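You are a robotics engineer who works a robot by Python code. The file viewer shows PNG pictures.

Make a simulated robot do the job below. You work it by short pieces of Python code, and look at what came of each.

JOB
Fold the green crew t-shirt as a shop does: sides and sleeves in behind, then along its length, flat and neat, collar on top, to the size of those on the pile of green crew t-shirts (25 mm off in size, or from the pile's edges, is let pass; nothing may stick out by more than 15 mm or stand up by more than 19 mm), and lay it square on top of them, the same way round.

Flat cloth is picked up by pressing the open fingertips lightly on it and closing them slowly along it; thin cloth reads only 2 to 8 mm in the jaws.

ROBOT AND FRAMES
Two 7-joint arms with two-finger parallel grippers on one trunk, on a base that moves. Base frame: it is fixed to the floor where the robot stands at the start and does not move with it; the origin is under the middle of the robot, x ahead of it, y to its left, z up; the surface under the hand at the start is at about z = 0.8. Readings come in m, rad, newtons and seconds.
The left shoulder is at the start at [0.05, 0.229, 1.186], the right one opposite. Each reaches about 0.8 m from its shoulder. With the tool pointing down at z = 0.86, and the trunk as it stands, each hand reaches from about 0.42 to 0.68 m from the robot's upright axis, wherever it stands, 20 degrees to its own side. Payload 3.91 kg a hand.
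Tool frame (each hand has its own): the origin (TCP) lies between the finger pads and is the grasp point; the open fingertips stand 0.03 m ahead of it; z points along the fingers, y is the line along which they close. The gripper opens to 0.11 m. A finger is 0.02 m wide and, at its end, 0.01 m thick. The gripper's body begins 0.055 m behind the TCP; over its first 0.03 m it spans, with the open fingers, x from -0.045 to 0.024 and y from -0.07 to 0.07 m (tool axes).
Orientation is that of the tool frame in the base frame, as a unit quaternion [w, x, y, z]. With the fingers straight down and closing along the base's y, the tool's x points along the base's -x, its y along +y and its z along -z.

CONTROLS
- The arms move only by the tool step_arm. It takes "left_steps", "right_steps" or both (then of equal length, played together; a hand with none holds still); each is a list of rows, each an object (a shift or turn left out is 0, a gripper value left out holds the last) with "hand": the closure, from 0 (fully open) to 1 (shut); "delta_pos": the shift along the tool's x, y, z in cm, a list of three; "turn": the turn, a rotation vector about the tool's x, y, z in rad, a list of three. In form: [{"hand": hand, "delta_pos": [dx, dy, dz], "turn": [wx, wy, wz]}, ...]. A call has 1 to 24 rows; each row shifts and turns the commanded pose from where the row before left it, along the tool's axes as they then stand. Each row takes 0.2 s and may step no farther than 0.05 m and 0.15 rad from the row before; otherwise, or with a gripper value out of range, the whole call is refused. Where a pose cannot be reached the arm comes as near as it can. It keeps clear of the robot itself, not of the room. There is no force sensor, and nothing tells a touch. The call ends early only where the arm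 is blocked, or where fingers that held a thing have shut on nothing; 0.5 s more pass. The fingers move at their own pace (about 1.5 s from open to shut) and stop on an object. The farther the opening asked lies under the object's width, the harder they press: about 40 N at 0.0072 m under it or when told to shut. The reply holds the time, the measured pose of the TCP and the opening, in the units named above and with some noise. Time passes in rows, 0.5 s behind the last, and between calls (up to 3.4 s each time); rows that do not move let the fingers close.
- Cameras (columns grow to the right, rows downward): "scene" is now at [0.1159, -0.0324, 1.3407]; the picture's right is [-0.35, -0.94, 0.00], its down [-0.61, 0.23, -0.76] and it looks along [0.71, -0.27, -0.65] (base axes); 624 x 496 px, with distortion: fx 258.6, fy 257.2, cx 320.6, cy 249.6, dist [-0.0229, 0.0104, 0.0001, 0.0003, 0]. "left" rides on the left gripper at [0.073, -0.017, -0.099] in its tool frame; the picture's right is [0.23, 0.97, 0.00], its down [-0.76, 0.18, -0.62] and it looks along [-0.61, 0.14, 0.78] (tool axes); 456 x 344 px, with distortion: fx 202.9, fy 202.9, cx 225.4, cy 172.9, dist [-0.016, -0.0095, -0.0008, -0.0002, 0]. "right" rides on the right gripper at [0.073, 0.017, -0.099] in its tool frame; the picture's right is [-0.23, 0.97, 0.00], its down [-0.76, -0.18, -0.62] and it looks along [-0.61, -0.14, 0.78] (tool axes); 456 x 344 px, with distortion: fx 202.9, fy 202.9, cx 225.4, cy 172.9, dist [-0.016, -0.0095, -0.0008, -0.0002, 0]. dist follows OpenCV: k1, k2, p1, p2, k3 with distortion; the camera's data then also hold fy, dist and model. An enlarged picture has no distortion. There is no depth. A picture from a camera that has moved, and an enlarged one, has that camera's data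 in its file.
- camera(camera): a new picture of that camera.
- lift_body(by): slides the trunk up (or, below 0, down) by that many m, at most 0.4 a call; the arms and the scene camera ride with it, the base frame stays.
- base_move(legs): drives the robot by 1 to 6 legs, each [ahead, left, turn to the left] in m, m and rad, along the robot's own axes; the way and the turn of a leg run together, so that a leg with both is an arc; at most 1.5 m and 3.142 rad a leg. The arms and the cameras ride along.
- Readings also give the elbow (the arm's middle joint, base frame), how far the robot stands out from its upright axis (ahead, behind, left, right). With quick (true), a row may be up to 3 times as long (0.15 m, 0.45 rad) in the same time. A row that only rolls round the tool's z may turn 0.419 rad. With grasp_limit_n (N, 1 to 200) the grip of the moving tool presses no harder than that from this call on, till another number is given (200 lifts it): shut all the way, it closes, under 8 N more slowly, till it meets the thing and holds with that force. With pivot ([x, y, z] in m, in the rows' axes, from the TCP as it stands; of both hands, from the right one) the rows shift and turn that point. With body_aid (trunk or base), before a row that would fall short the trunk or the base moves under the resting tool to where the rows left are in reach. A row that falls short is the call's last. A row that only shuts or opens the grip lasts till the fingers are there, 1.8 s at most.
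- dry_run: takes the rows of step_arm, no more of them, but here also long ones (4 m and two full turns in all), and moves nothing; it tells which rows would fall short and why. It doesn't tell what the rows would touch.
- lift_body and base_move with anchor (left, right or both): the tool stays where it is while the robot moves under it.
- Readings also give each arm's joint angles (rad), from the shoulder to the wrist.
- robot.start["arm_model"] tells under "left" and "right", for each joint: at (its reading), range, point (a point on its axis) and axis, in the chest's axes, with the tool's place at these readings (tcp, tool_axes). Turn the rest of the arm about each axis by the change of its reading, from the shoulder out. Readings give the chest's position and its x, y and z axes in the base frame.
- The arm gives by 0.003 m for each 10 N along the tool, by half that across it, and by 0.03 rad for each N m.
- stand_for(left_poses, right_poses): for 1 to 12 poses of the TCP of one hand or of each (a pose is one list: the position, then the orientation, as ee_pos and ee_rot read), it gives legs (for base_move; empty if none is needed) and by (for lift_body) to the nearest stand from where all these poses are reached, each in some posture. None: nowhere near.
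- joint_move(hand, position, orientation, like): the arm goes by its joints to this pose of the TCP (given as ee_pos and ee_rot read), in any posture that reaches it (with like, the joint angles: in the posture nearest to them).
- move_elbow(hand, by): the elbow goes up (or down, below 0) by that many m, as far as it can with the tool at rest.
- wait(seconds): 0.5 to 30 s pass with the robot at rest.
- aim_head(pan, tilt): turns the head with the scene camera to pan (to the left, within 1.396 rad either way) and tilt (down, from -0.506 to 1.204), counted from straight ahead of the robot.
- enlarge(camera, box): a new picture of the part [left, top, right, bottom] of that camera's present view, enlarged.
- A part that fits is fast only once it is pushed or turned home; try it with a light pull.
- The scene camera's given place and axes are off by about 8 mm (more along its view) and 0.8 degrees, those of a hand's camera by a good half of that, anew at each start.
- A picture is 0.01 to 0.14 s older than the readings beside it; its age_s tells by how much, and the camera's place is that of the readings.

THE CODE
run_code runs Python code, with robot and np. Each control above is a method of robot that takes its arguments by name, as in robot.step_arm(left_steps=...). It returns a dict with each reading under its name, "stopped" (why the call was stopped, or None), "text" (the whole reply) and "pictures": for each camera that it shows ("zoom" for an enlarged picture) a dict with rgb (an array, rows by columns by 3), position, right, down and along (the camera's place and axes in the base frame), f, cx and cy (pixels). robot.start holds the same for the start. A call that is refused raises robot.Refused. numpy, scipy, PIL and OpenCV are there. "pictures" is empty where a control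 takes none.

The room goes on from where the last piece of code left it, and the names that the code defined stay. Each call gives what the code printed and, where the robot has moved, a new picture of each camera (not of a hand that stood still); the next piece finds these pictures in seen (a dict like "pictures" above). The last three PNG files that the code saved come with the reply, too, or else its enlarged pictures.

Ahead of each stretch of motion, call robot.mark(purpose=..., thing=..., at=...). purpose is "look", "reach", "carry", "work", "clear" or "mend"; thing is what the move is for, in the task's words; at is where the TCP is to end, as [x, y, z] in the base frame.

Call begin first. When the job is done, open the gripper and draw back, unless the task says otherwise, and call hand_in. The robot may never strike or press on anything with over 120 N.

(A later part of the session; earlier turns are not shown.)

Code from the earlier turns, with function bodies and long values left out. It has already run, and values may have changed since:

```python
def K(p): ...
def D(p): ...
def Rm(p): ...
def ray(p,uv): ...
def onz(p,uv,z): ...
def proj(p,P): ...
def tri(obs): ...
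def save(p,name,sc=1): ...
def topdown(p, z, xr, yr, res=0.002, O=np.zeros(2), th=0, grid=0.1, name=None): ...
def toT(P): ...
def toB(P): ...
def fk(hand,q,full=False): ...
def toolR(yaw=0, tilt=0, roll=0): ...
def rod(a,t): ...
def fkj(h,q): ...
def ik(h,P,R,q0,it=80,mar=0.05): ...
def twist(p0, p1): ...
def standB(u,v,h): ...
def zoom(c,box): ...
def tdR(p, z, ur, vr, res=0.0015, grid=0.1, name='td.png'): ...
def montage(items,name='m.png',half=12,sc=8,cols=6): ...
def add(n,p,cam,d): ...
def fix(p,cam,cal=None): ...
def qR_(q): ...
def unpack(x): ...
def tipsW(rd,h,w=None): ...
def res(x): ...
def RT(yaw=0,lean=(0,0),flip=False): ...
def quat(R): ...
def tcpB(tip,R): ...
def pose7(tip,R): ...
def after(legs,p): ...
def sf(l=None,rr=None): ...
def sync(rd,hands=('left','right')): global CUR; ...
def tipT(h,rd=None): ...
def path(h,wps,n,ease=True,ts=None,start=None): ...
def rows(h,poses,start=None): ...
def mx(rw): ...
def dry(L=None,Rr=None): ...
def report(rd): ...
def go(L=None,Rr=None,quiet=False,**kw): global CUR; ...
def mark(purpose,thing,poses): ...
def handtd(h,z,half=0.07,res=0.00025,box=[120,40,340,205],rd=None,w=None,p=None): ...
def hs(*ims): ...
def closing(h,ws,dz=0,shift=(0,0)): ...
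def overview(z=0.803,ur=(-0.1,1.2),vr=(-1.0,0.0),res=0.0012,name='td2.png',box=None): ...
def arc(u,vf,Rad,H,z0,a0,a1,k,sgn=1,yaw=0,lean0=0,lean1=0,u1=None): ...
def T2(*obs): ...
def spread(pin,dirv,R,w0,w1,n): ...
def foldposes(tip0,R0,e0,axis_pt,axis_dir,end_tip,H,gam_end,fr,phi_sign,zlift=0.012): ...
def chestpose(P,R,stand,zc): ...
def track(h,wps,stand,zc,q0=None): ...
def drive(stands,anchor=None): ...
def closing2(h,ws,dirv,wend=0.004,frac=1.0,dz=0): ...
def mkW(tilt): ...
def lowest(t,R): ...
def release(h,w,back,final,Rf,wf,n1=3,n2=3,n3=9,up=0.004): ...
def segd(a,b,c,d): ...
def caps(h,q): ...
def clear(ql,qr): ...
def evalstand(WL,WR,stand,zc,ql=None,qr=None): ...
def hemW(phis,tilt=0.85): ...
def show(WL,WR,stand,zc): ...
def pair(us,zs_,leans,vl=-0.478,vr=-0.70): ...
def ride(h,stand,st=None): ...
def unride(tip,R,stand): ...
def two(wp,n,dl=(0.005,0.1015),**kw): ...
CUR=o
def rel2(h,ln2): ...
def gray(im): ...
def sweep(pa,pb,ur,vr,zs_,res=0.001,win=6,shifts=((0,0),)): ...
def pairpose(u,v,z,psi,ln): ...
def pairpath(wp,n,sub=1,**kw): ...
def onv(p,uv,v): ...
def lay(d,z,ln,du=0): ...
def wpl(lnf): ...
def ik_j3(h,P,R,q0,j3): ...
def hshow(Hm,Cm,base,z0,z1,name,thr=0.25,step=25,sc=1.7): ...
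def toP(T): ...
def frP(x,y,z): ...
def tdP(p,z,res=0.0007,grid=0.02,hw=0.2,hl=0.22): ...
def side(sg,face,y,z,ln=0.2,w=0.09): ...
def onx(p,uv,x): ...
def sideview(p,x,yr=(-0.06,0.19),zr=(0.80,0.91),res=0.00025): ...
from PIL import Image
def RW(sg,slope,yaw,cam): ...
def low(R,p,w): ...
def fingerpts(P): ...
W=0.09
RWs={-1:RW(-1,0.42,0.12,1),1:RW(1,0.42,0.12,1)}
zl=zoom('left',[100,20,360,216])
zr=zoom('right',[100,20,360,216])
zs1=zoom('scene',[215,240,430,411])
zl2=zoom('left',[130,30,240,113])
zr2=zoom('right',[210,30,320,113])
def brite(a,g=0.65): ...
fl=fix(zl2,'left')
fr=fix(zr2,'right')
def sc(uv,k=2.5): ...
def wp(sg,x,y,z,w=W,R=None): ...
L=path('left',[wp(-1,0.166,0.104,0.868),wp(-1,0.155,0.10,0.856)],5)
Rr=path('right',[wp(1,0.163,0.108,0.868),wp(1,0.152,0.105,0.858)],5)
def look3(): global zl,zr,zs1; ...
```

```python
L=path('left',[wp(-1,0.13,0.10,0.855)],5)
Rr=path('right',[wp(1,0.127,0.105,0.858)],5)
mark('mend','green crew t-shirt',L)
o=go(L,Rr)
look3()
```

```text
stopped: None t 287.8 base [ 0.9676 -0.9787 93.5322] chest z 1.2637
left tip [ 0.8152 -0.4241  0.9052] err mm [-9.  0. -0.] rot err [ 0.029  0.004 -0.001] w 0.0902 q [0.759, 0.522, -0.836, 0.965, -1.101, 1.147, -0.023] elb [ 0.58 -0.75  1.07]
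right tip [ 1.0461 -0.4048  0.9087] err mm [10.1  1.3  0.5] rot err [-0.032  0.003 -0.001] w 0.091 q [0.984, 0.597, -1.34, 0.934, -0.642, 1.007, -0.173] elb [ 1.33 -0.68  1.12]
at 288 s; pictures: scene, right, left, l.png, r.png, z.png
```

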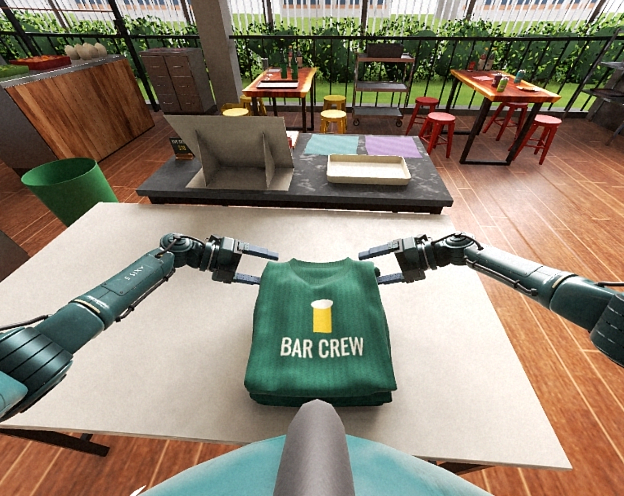

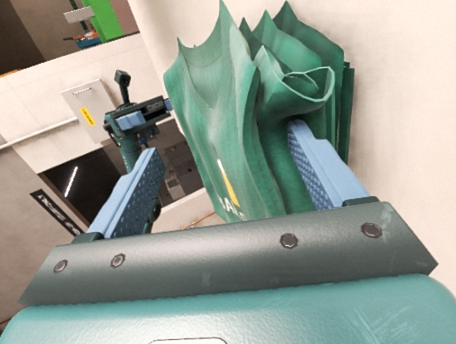

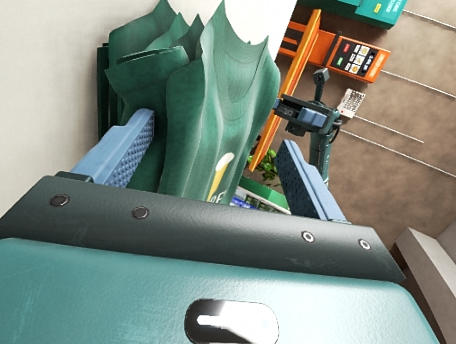

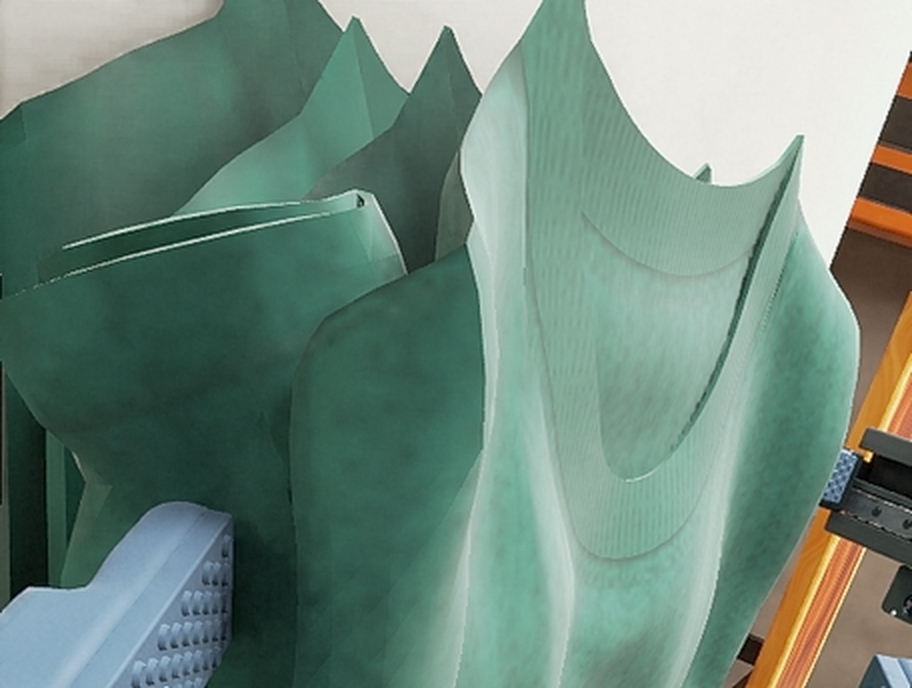

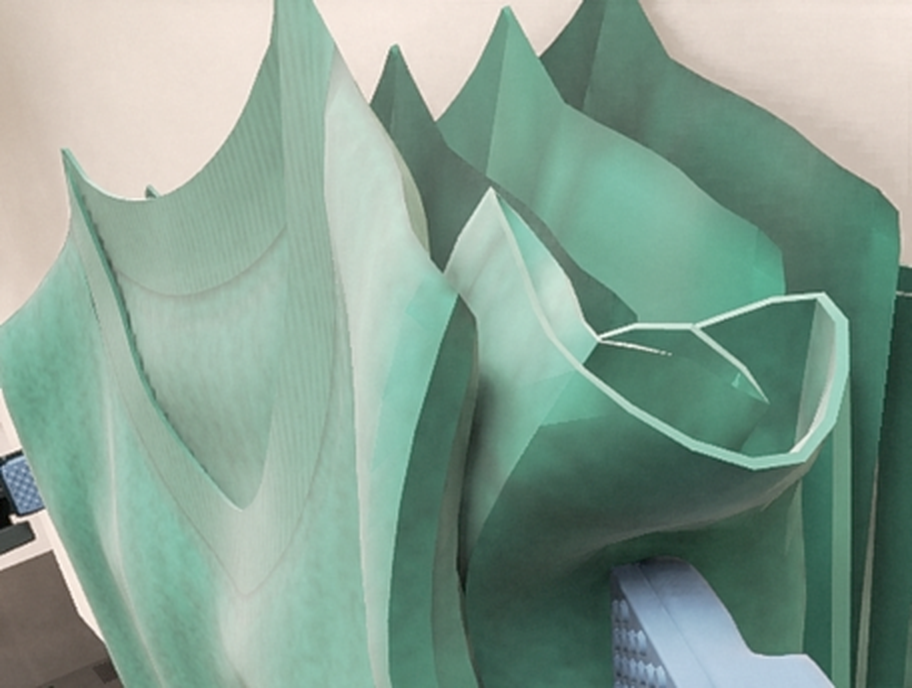

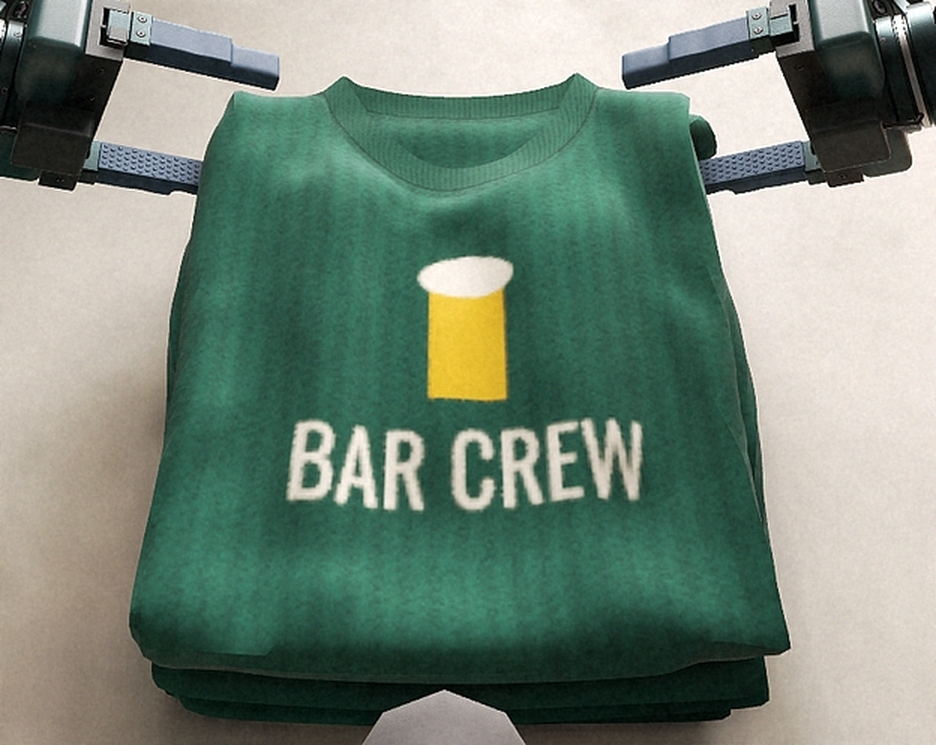

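```python
L=path('left',[wp(-1,0.144,0.10,0.857),wp(-1,0.143,0.10,0.865),wp(-1,0.128,0.10,0.866)],8,ts=[0.3,0.6,1],ease=False)
Rr=path('right',[wp(1,0.142,0.105,0.860),wp(1,0.141,0.105,0.868),wp(1,0.126,0.105,0.869)],8,ts=[0.3,0.6,1],ease=False)
mark('mend','green crew t-shirt',L)
o=go(L,Rr)
look3()
```

```text
stopped: None t 290.4 base [ 0.9677 -0.9786 93.5322] chest z 1.2621
left tip [ 0.826  -0.4239  0.9169] err mm [-0.2  0.1  0.7] rot err [-0.001  0.    -0.   ] w 0.0899 q [0.757, 0.524, -0.829, 1.004, -1.086, 1.136, 0.0] elb [ 0.58 -0.75  1.07]
right tip [ 1.0351 -0.4058  0.9198] err mm [0.1 0.4 0.5] rot err [ 0.    -0.002  0.   ] w 0.0902 q [1.004, 0.602, -1.368, 0.97, -0.593, 0.988, -0.173] elb [ 1.34 -0.68  1.12]
at 291 s; pictures: scene, right, left, l.png, r.png, z.png
```

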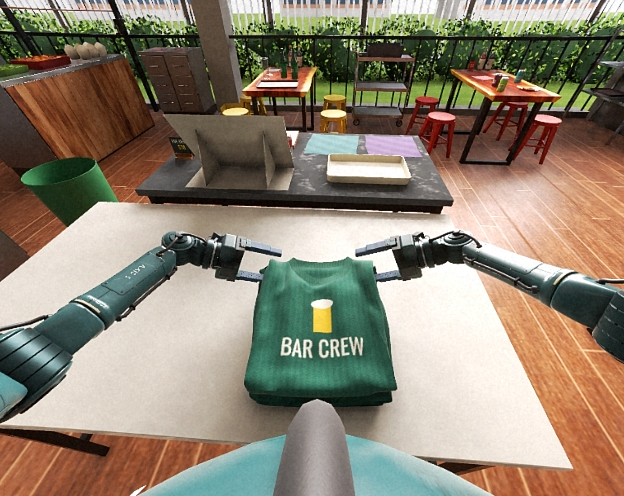

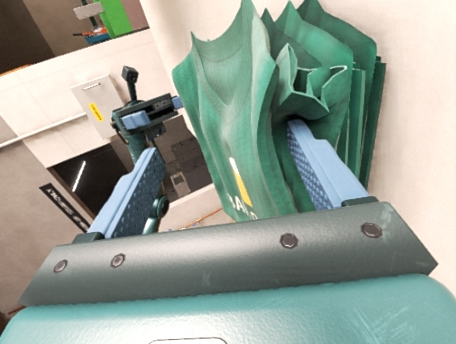

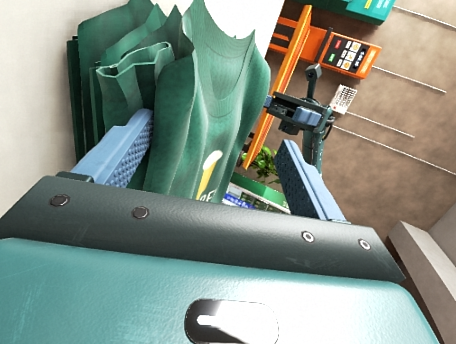

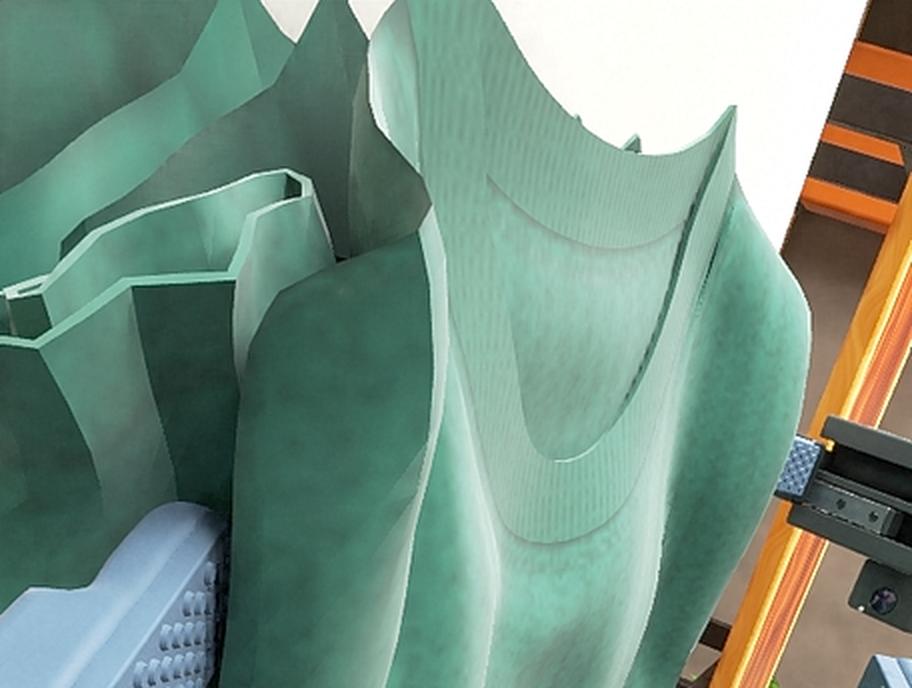

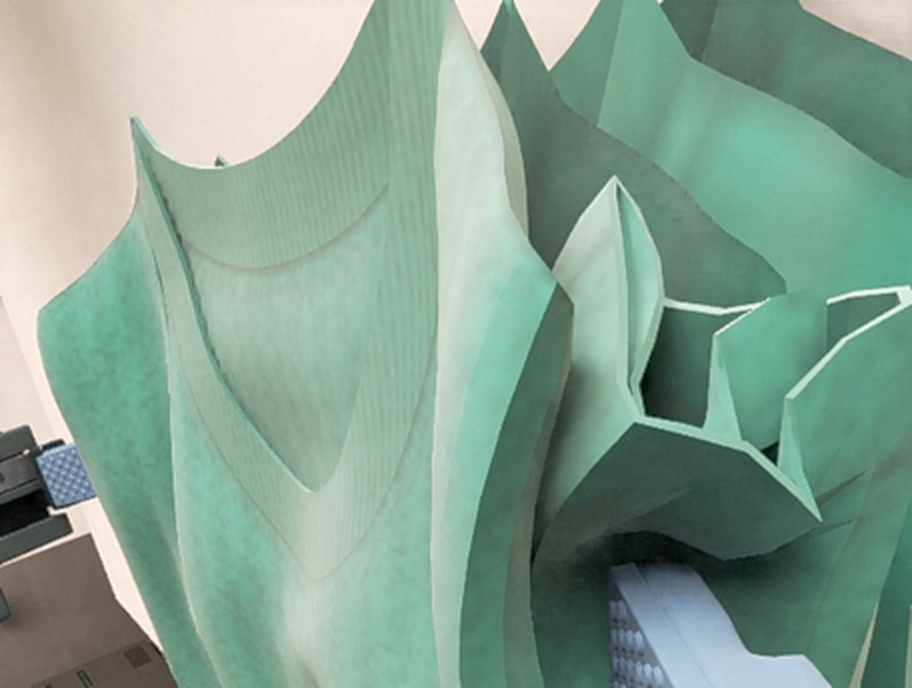

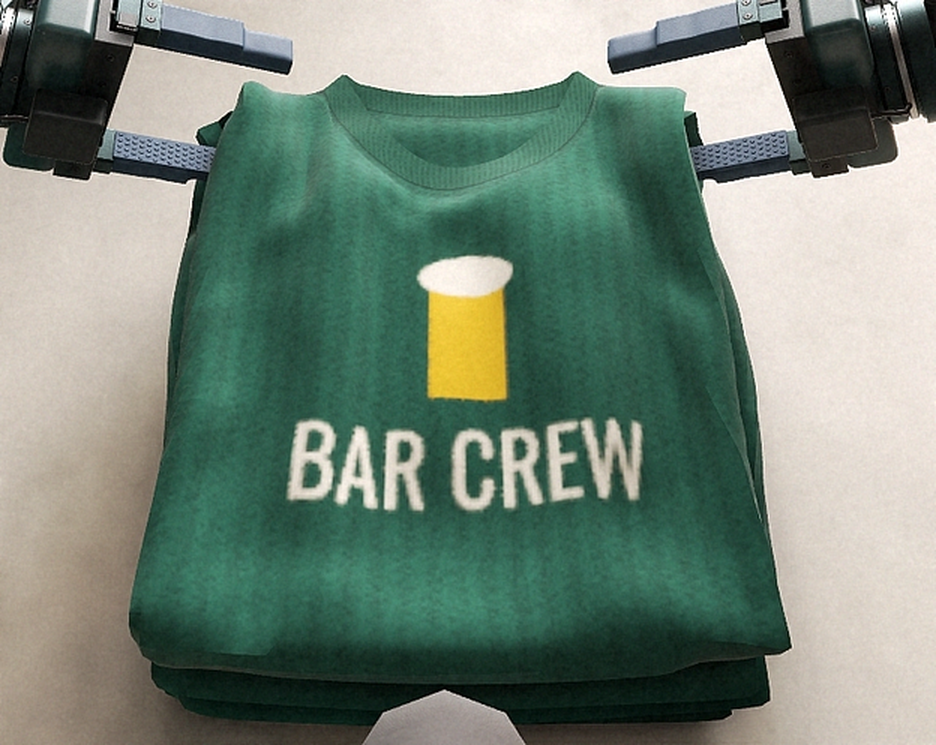

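```python
def look3(bl=[60,10,260,161],br=[200,10,400,161],bs=[215,240,430,411]):
    global zl,zr,zs1
    zl=zoom('left',bl);zr=zoom('right',br);zs1=zoom('scene',bs)
    Image.fromarray(brite(zl['rgb'],0.75)).resize((1026,774),Image.LANCZOS).save('l.png')
    Image.fromarray(brite(zr['rgb'],0.75)).resize((1026,774),Image.LANCZOS).save('r.png')
    Image.fromarray(zs1['rgb']).resize((936,745),Image.LANCZOS).save('z.png')
look3([40,20,280,201],[180,20,420,201])
```

```text
at 291 s; pictures: l.png, r.png, z.png
```

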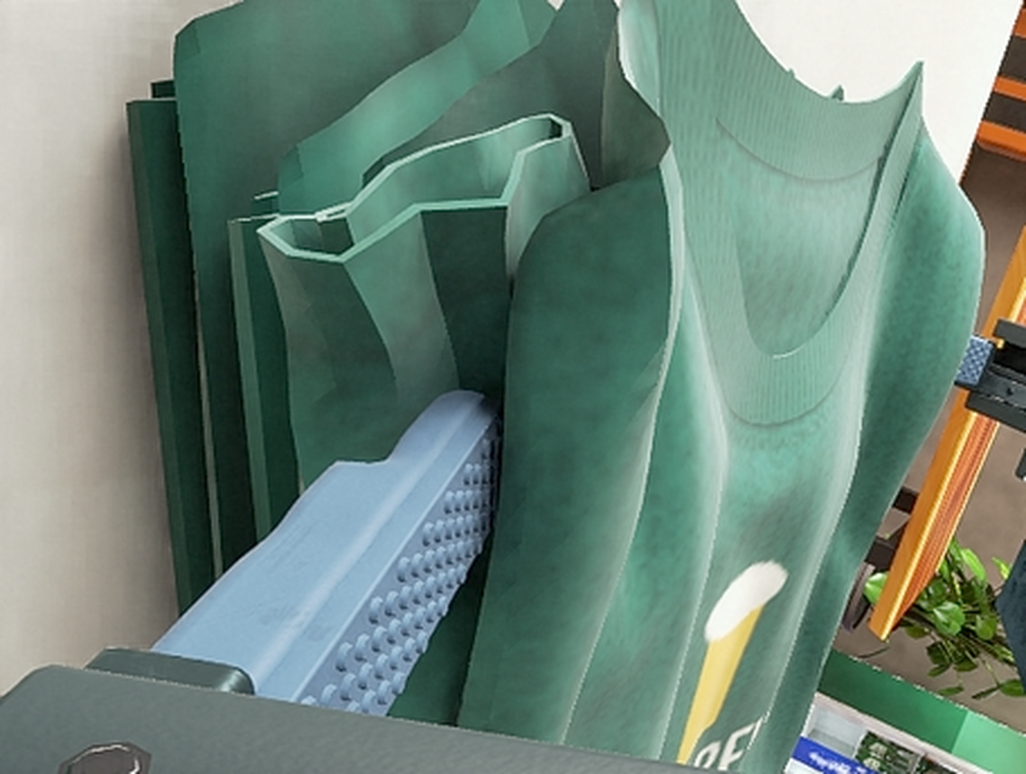

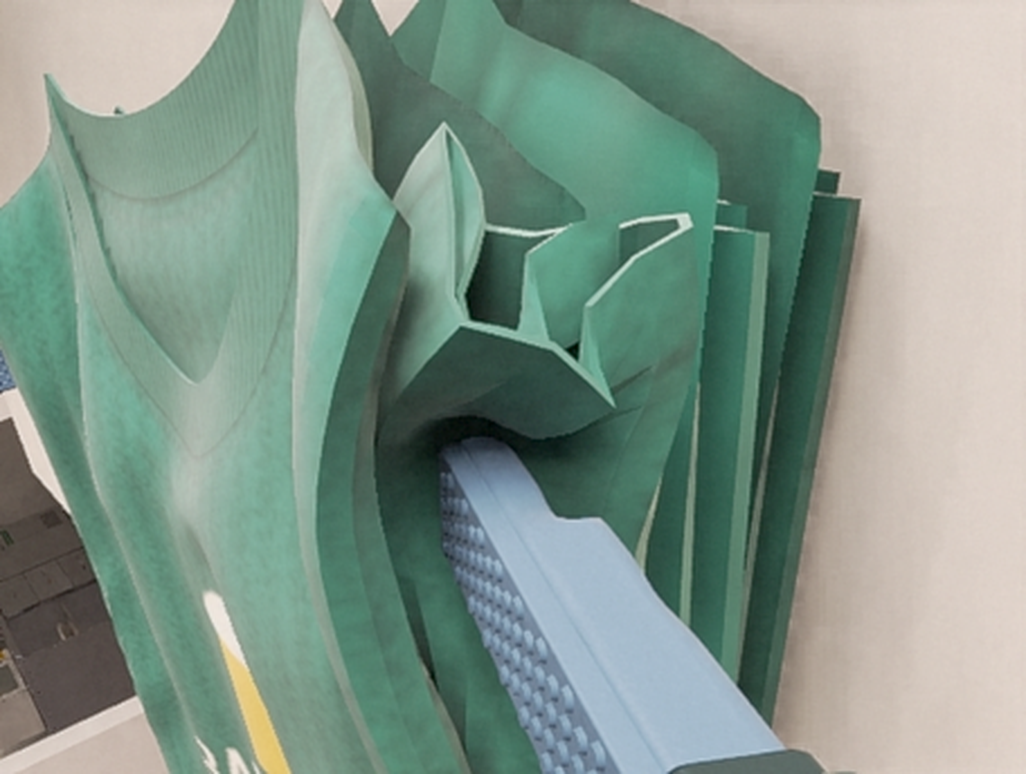

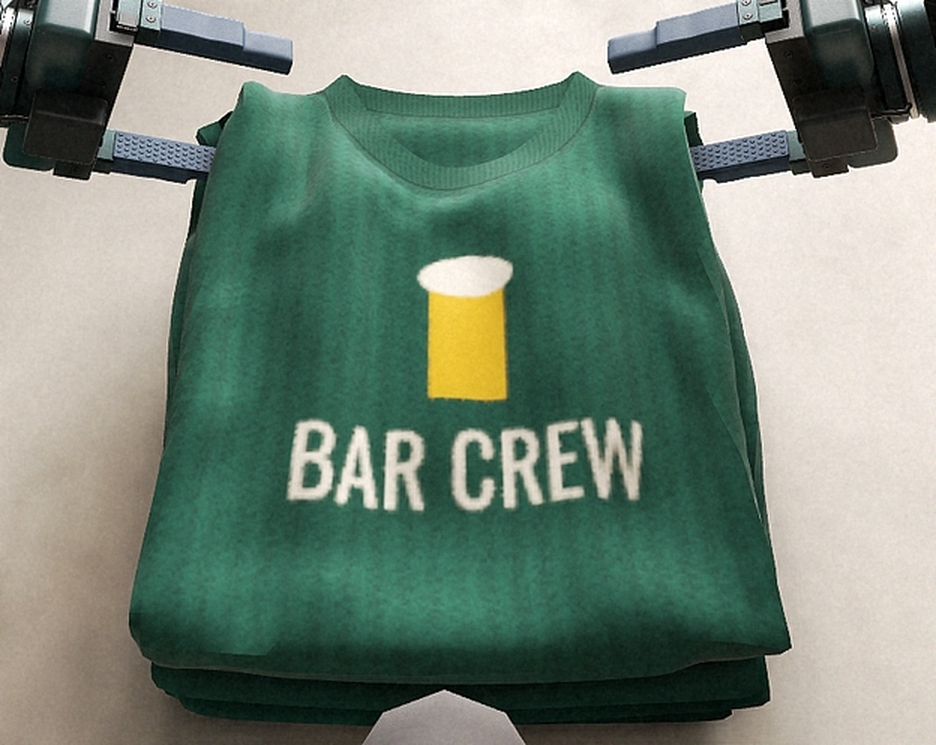

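```python
L=path('left',[wp(-1,0.124,0.10,0.8625),wp(-1,0.108,0.101,0.8625)],6,ts=[0.3,1],ease=False)
Rr=path('right',[wp(1,0.122,0.106,0.8655),wp(1,0.106,0.108,0.8655)],6,ts=[0.3,1],ease=False)
mark('mend','green crew t-shirt',L)
o=go(L,Rr)
look3([20,0,260,181],[200,0,440,181])
```

```text
stopped: None t 292.1 base [ 0.9677 -0.9786 93.5322] chest z 1.2624
left tip [ 0.8453 -0.4215  0.9143] err mm [-0.7  0.2  1.6] rot err [ 0.002  0.    -0.001] w 0.0896 q [0.763, 0.489, -0.846, 1.002, -1.105, 1.105, 0.016] elb [ 0.59 -0.74  1.07]
right tip [ 1.0162 -0.4032  0.9177] err mm [1.4 1.2 2. ] rot err [-0.002  0.    -0.   ] w 0.0899 q [1.007, 0.562, -1.374, 0.955, -0.604, 0.962, -0.161] elb [ 1.32 -0.67  1.12]
at 292 s; pictures: scene, right, left, l.png, r.png, z.png
```

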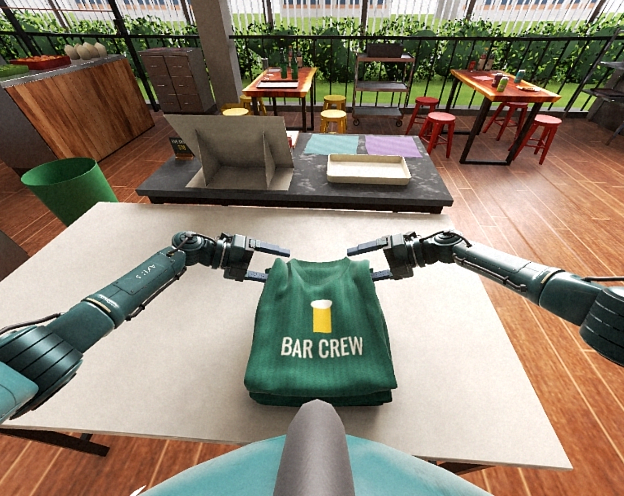

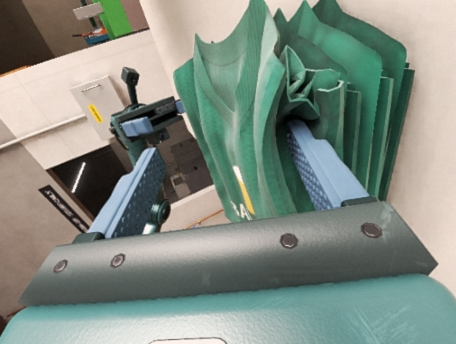

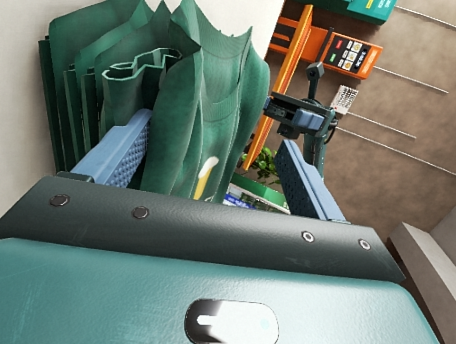

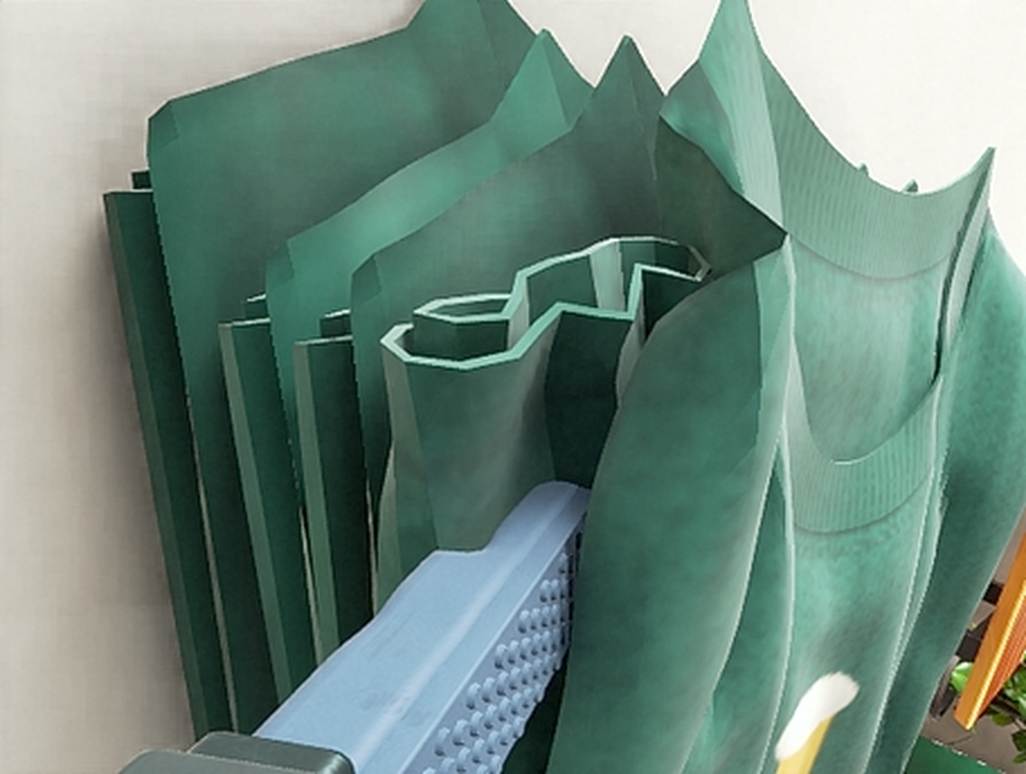

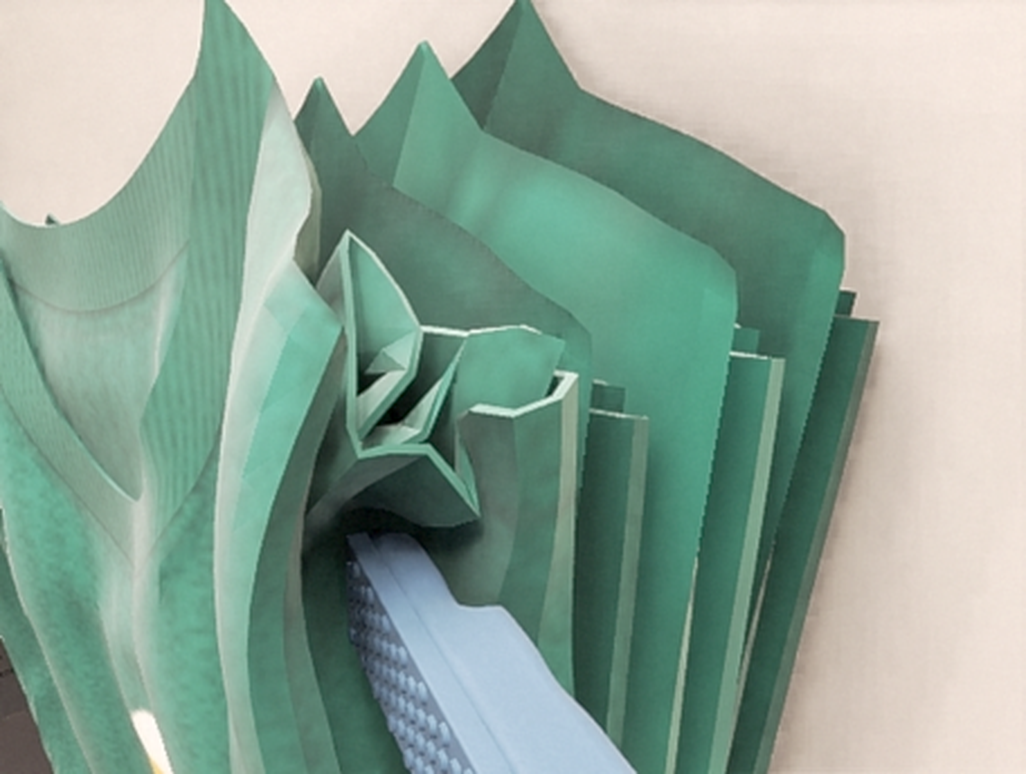

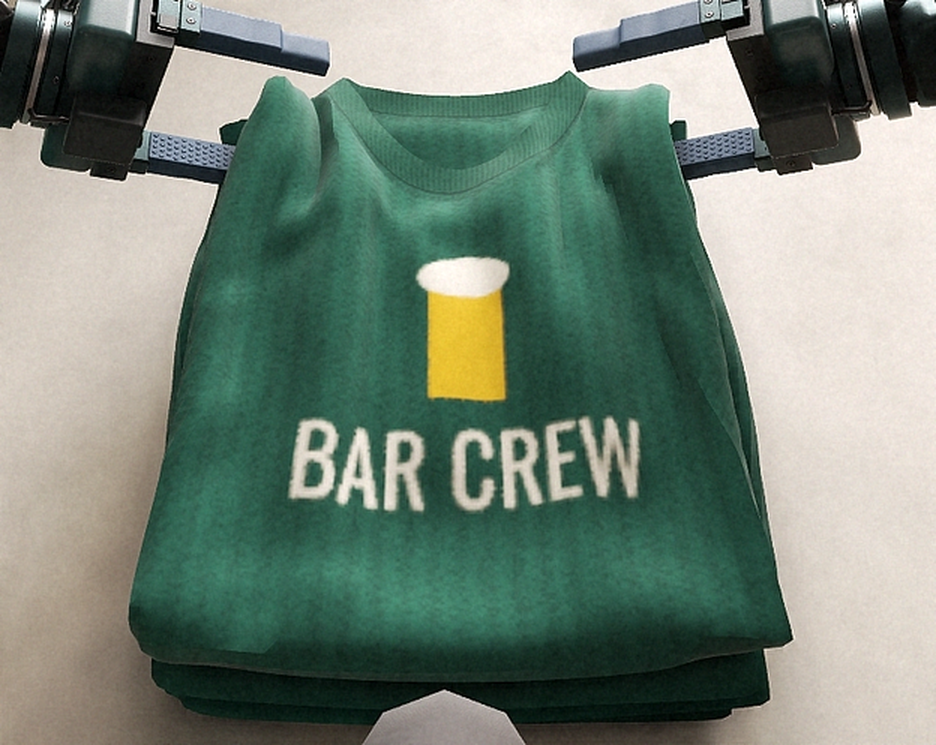

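```python
L=path('left',[wp(-1,0.110,0.101,0.873),wp(-1,0.15,0.103,0.882),wp(-1,0.18,0.105,0.883)],8,ts=[0.25,0.7,1],ease=False)
Rr=path('right',[wp(1,0.108,0.108,0.877),wp(1,0.15,0.108,0.886),wp(1,0.18,0.108,0.887)],8,ts=[0.25,0.7,1],ease=False)
mark('mend','green crew t-shirt',L)
o=go(L,Rr)
look3([90,20,290,171],[170,20,370,171])
```

```text
stopped: None t 294.5 base [ 0.9677 -0.9786 93.5322] chest z 1.2622
left tip [ 0.7733 -0.422   0.9339] err mm [-0.6  0.1  0.7] rot err [-0.001 -0.    -0.002] w 0.0899 q [0.789, 0.592, -0.799, 0.953, -1.042, 1.243, -0.038] elb [ 0.56 -0.75  1.08]
right tip [ 1.089 -0.399  0.938] err mm [0.3 0.8 0.8] rot err [ 0.002 -0.001 -0.001] w 0.0902 q [1.023, 0.677, -1.335, 0.929, -0.583, 1.112, -0.194] elb [ 1.36 -0.68  1.13]
at 295 s; pictures: scene, right, left, l.png, r.png, z.png
```

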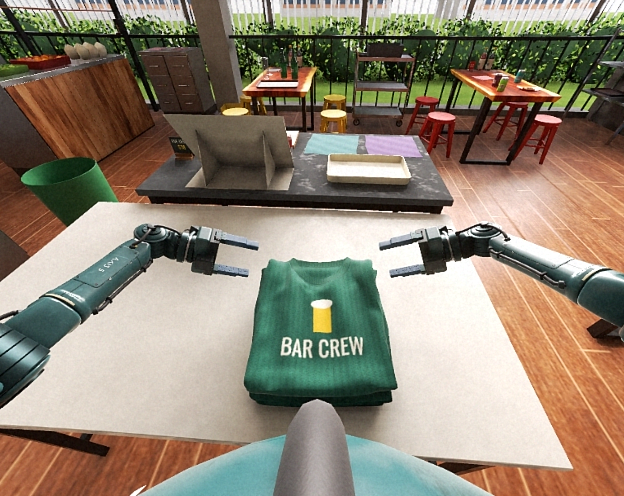

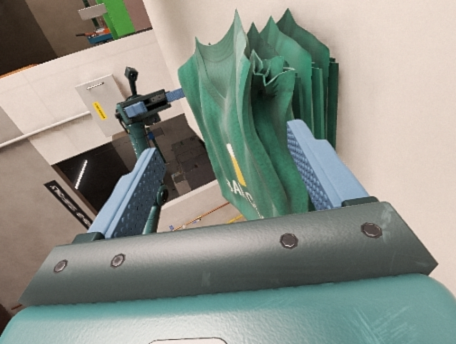

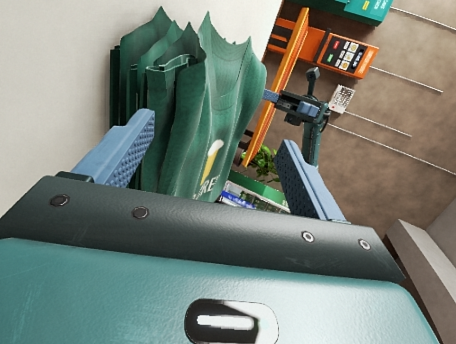

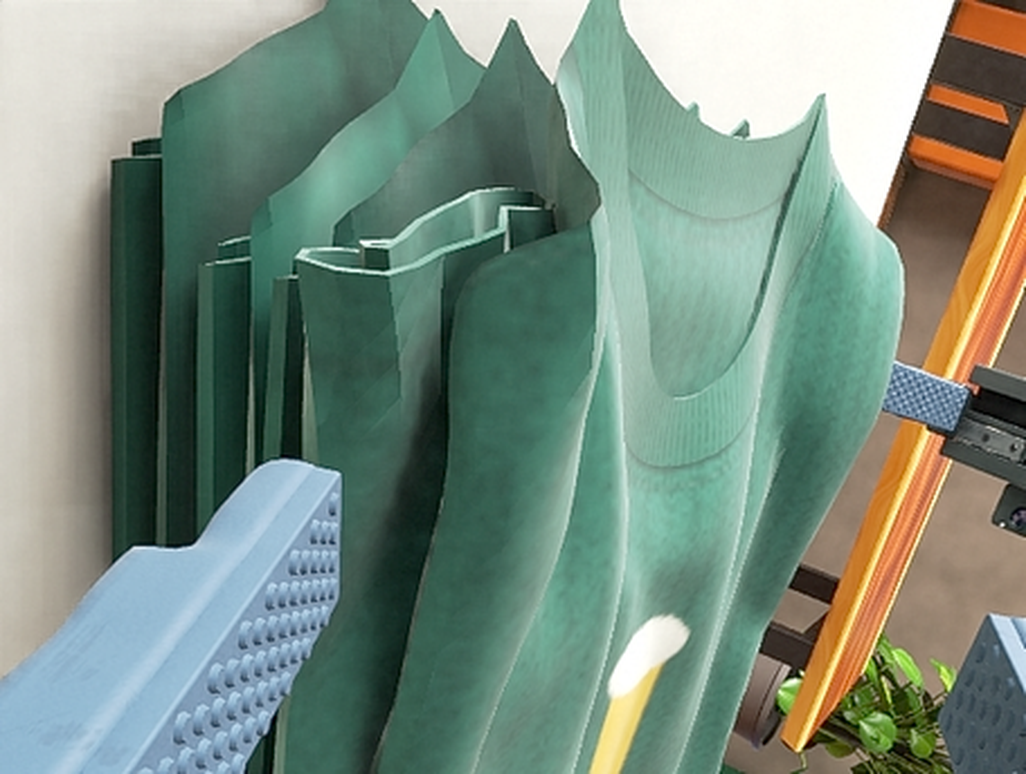

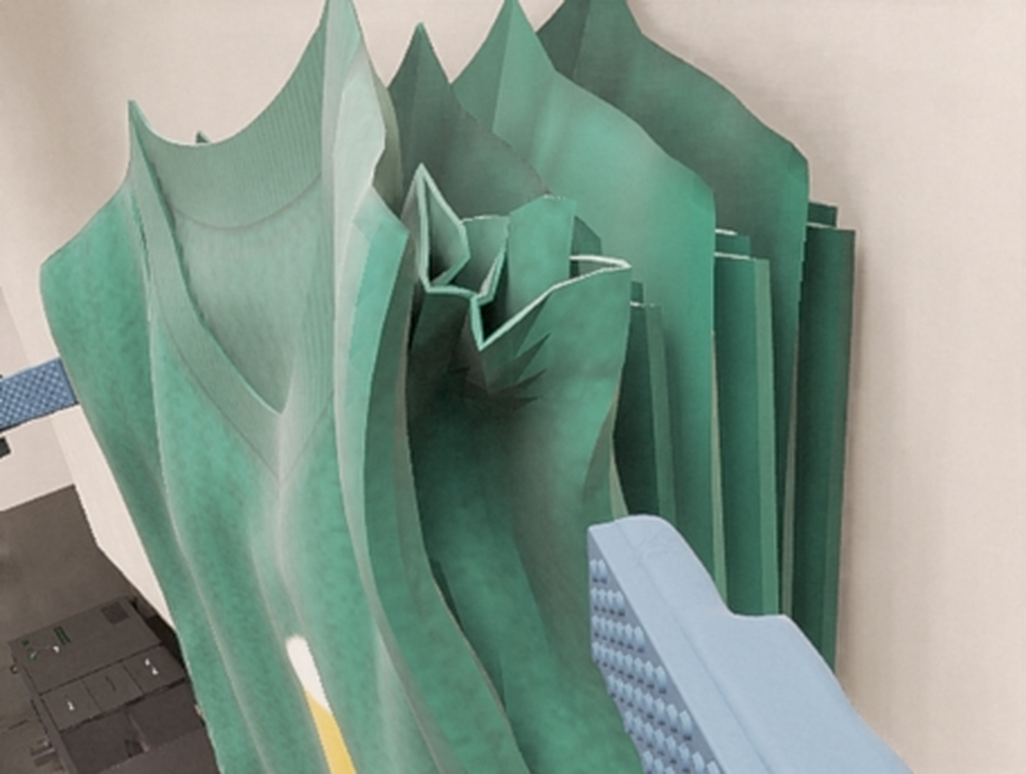

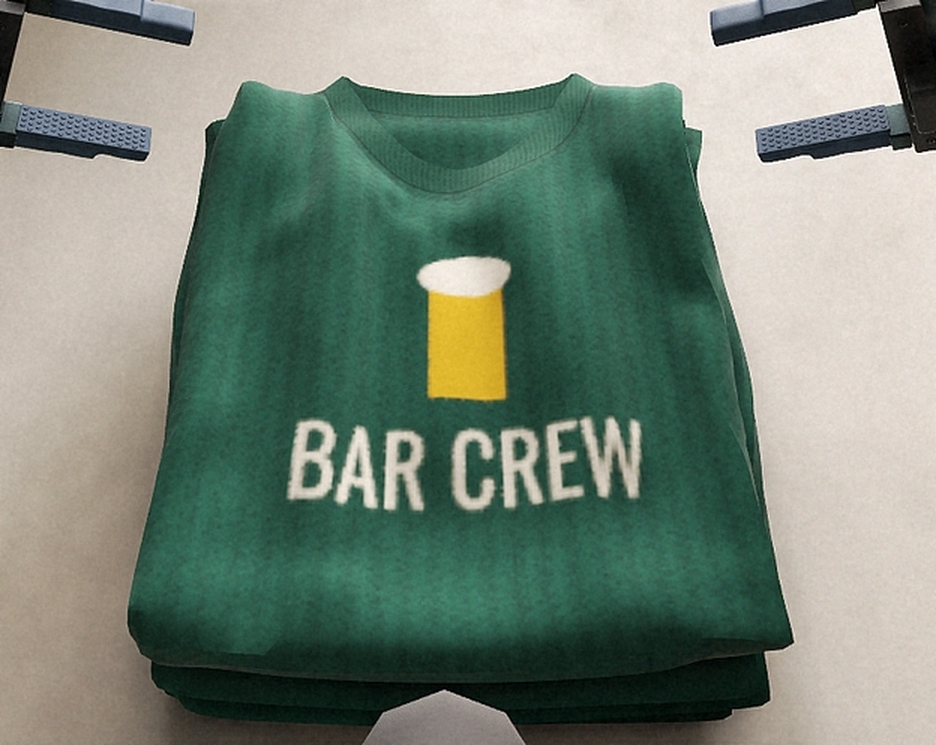

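```python
Z40=zoom('scene',[225,245,420,425]);fz=fix(Z40,'scene')
a=tdP(fz,0.86);b=tdP(fz,0.882)
Image.fromarray(hs(brite(a,0.8),brite(b,0.8))).save('td.png')
ZL=zoom('scene',[240,250,310,306]);ZR=zoom('scene',[335,250,405,306])
Image.fromarray(hs(brite(ZL['rgb']),brite(ZR['rgb']))).save('c.png');print(ZL['rgb'].shape)
```

```text
(497, 624, 3)
at 295 s; pictures: td.png, c.png
```

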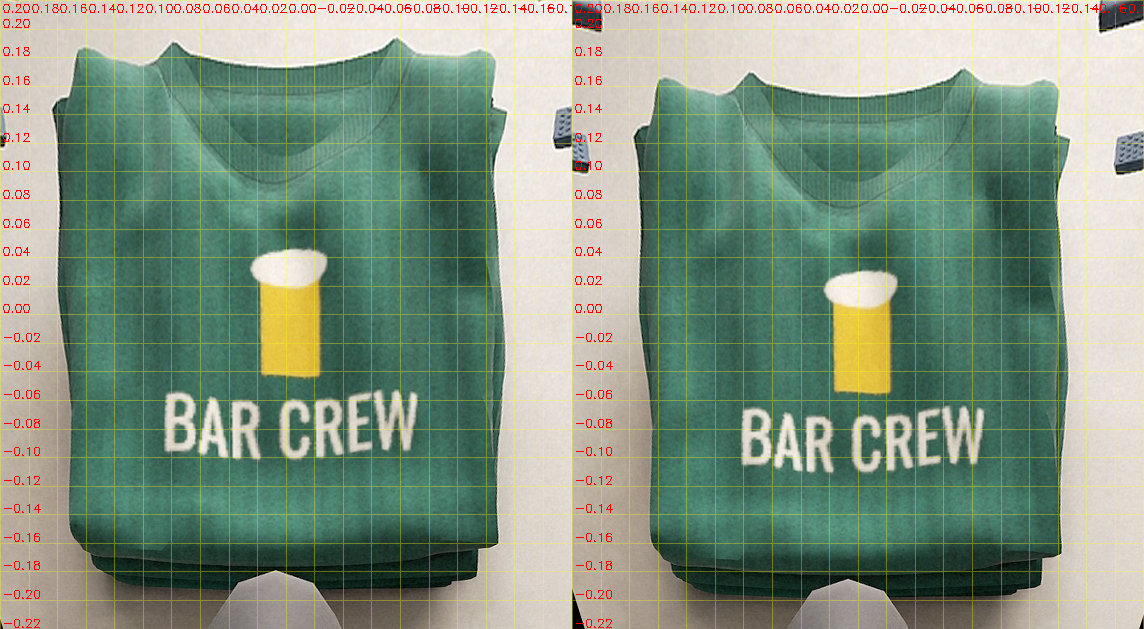

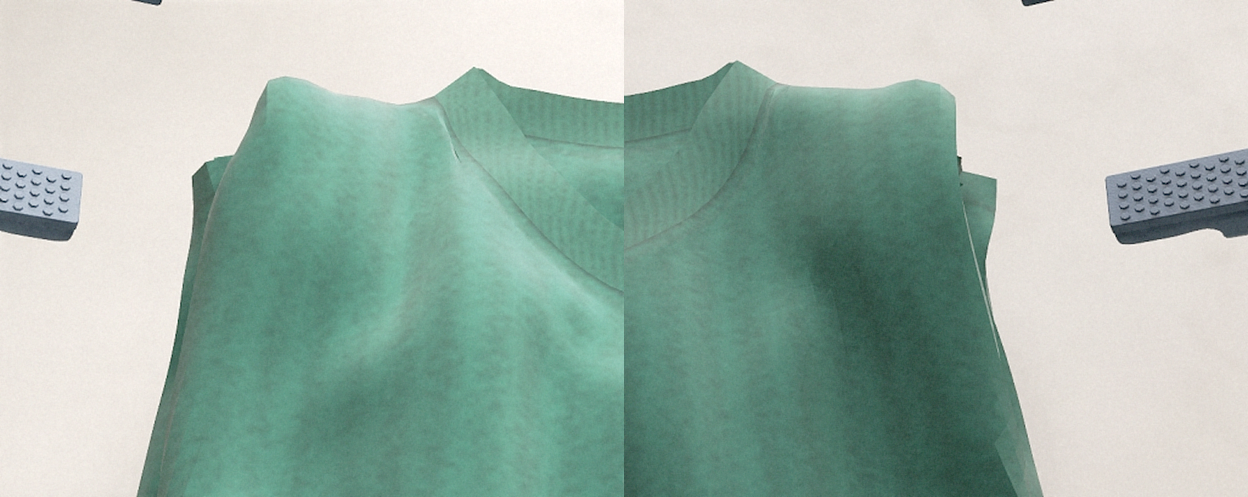

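```python
k=2.25
def tp(*o_):
    X,e=T2(*o_);return toP(X).round(4),e
print('L hem',tp((ZL,'scene',(193,177)),(zl,'left',(297/k,258/k))))
print('L shoulder',tp((ZL,'scene',(270,80)),(zl,'left',(592/k,222/k))))
print('L collar',tp((ZL,'scene',(474,68)),(zl,'left',(605/k,-12/k))))
print('R hem',tp((ZR,'scene',(997-624,178)),(zr,'right',(630/k,265/k))))
print('R shoulder',tp((ZR,'scene',(955-624,98)),(zr,'right',(407/k,232/k))))
print('R collar by left',tp((ZR,'scene',(737-624,62)),(zl,'left',(823/k,93/k))))
print('L collar by right',tp((ZL,'scene',(474,68)),(zr,'right',(132/k,100/k))))
# finger tips as a check of the scene camera
for h,Zp,nm in (('left',ZL,'L'),('right',ZR,'R')):
    R=qR_(CUR[h+'_ee_rot']);P=np.array(CUR[h+'_ee_pos']);s=-np.sign(R[2,1])
    pts=np.array([P+R@[x,s*0.045,0.03] for x in(-0.01,0.01)])
    print(nm,proj(fix(Zp,'scene'),pts).round(1),toP(toT(pts)).round(4))
print(toP(toT(fz['position'])))
```

```text
L hem (array([-0.1608,  0.1353,  0.868 ]), array([0.0003, 0.0003]))
L shoulder (array([-0.1346,  0.1496,  0.8977]), array([0.0007, 0.0007]))
L collar (array([-0.0783,  0.1843,  0.8642]), array([0.0012, 0.0012]))
R hem (array([0.1531, 0.1424, 0.864 ]), array([0.0033, 0.0033]))
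R shoulder (array([0.1382, 0.154 , 0.8898]), array([0.0044, 0.0044]))
R collar by left (array([0.0775, 0.1903, 0.8616]), array([0.0005, 0.0005]))
L collar by right (array([-0.0797,  0.1953,  0.8618]), array([0.0052, 0.0052]))
L [[105.6 225.2]
 [110.3 173.3]] [[-0.1753  0.0956  0.8928]
 [-0.1778  0.1155  0.8928]]
R [[484.  205.6]
 [479.1 154. ]] [[0.1751 0.0994 0.8969]
 [0.1775 0.1193 0.8969]]
[-0.0009 -0.3271  1.3976]
at 295 s; pictures: none, as the robot has not moved
```

```python
RWs={-1:RW(-1,0.3,0.08,1),1:RW(1,0.3,0.08,1)}
ZC={-1:0.8635,1:0.867}
def both(fn,n,ts=None,ease=False):
    return [path(h,fn(sg),n,ts=ts,ease=ease) for h,sg in (('left',-1),('right',1))]
y0=0.025
L,Rr=both(lambda sg:[wp(sg,0.18,y0+0.015,ZC[sg]+0.003),wp(sg,0.165,y0,ZC[sg]),wp(sg,0.14,y0,ZC[sg]+0.002),wp(sg,0.112,y0,ZC[sg]+0.002)],12,ts=[0.3,0.42,0.68,1])
dry(L,Rr)
mark('mend','green crew t-shirt',L)
o=go(L,Rr)
look3([20,0,280,196],[180,0,440,196])
```

```text
{'left_steps': (np.float64(2.36), np.float64(0.035)), 'right_steps': (np.float64(2.47), np.float64(0.035))}
every row is in reach
stopped: None t 297.3 base [ 0.9677 -0.9786 93.5322] chest z 1.2625
left tip [ 0.8402 -0.4992  0.9191] err mm [-0.6  0.4  1. ] rot err [ 0.002  0.    -0.003] w 0.0899 q [0.531, 0.654, -0.775, 1.319, -0.984, 1.058, -0.031] elb [ 0.55 -0.81  1.05]
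right tip [ 1.0321 -0.4871  0.9224] err mm [0.1 0.8 0.9] rot err [-0.001  0.001  0.004] w 0.0902 q [0.834, 0.789, -1.318, 1.325, -0.513, 0.878, -0.26] elb [ 1.39 -0.73  1.11]
at 297 s; pictures: scene, right, left, l.png, r.png, z.png
```

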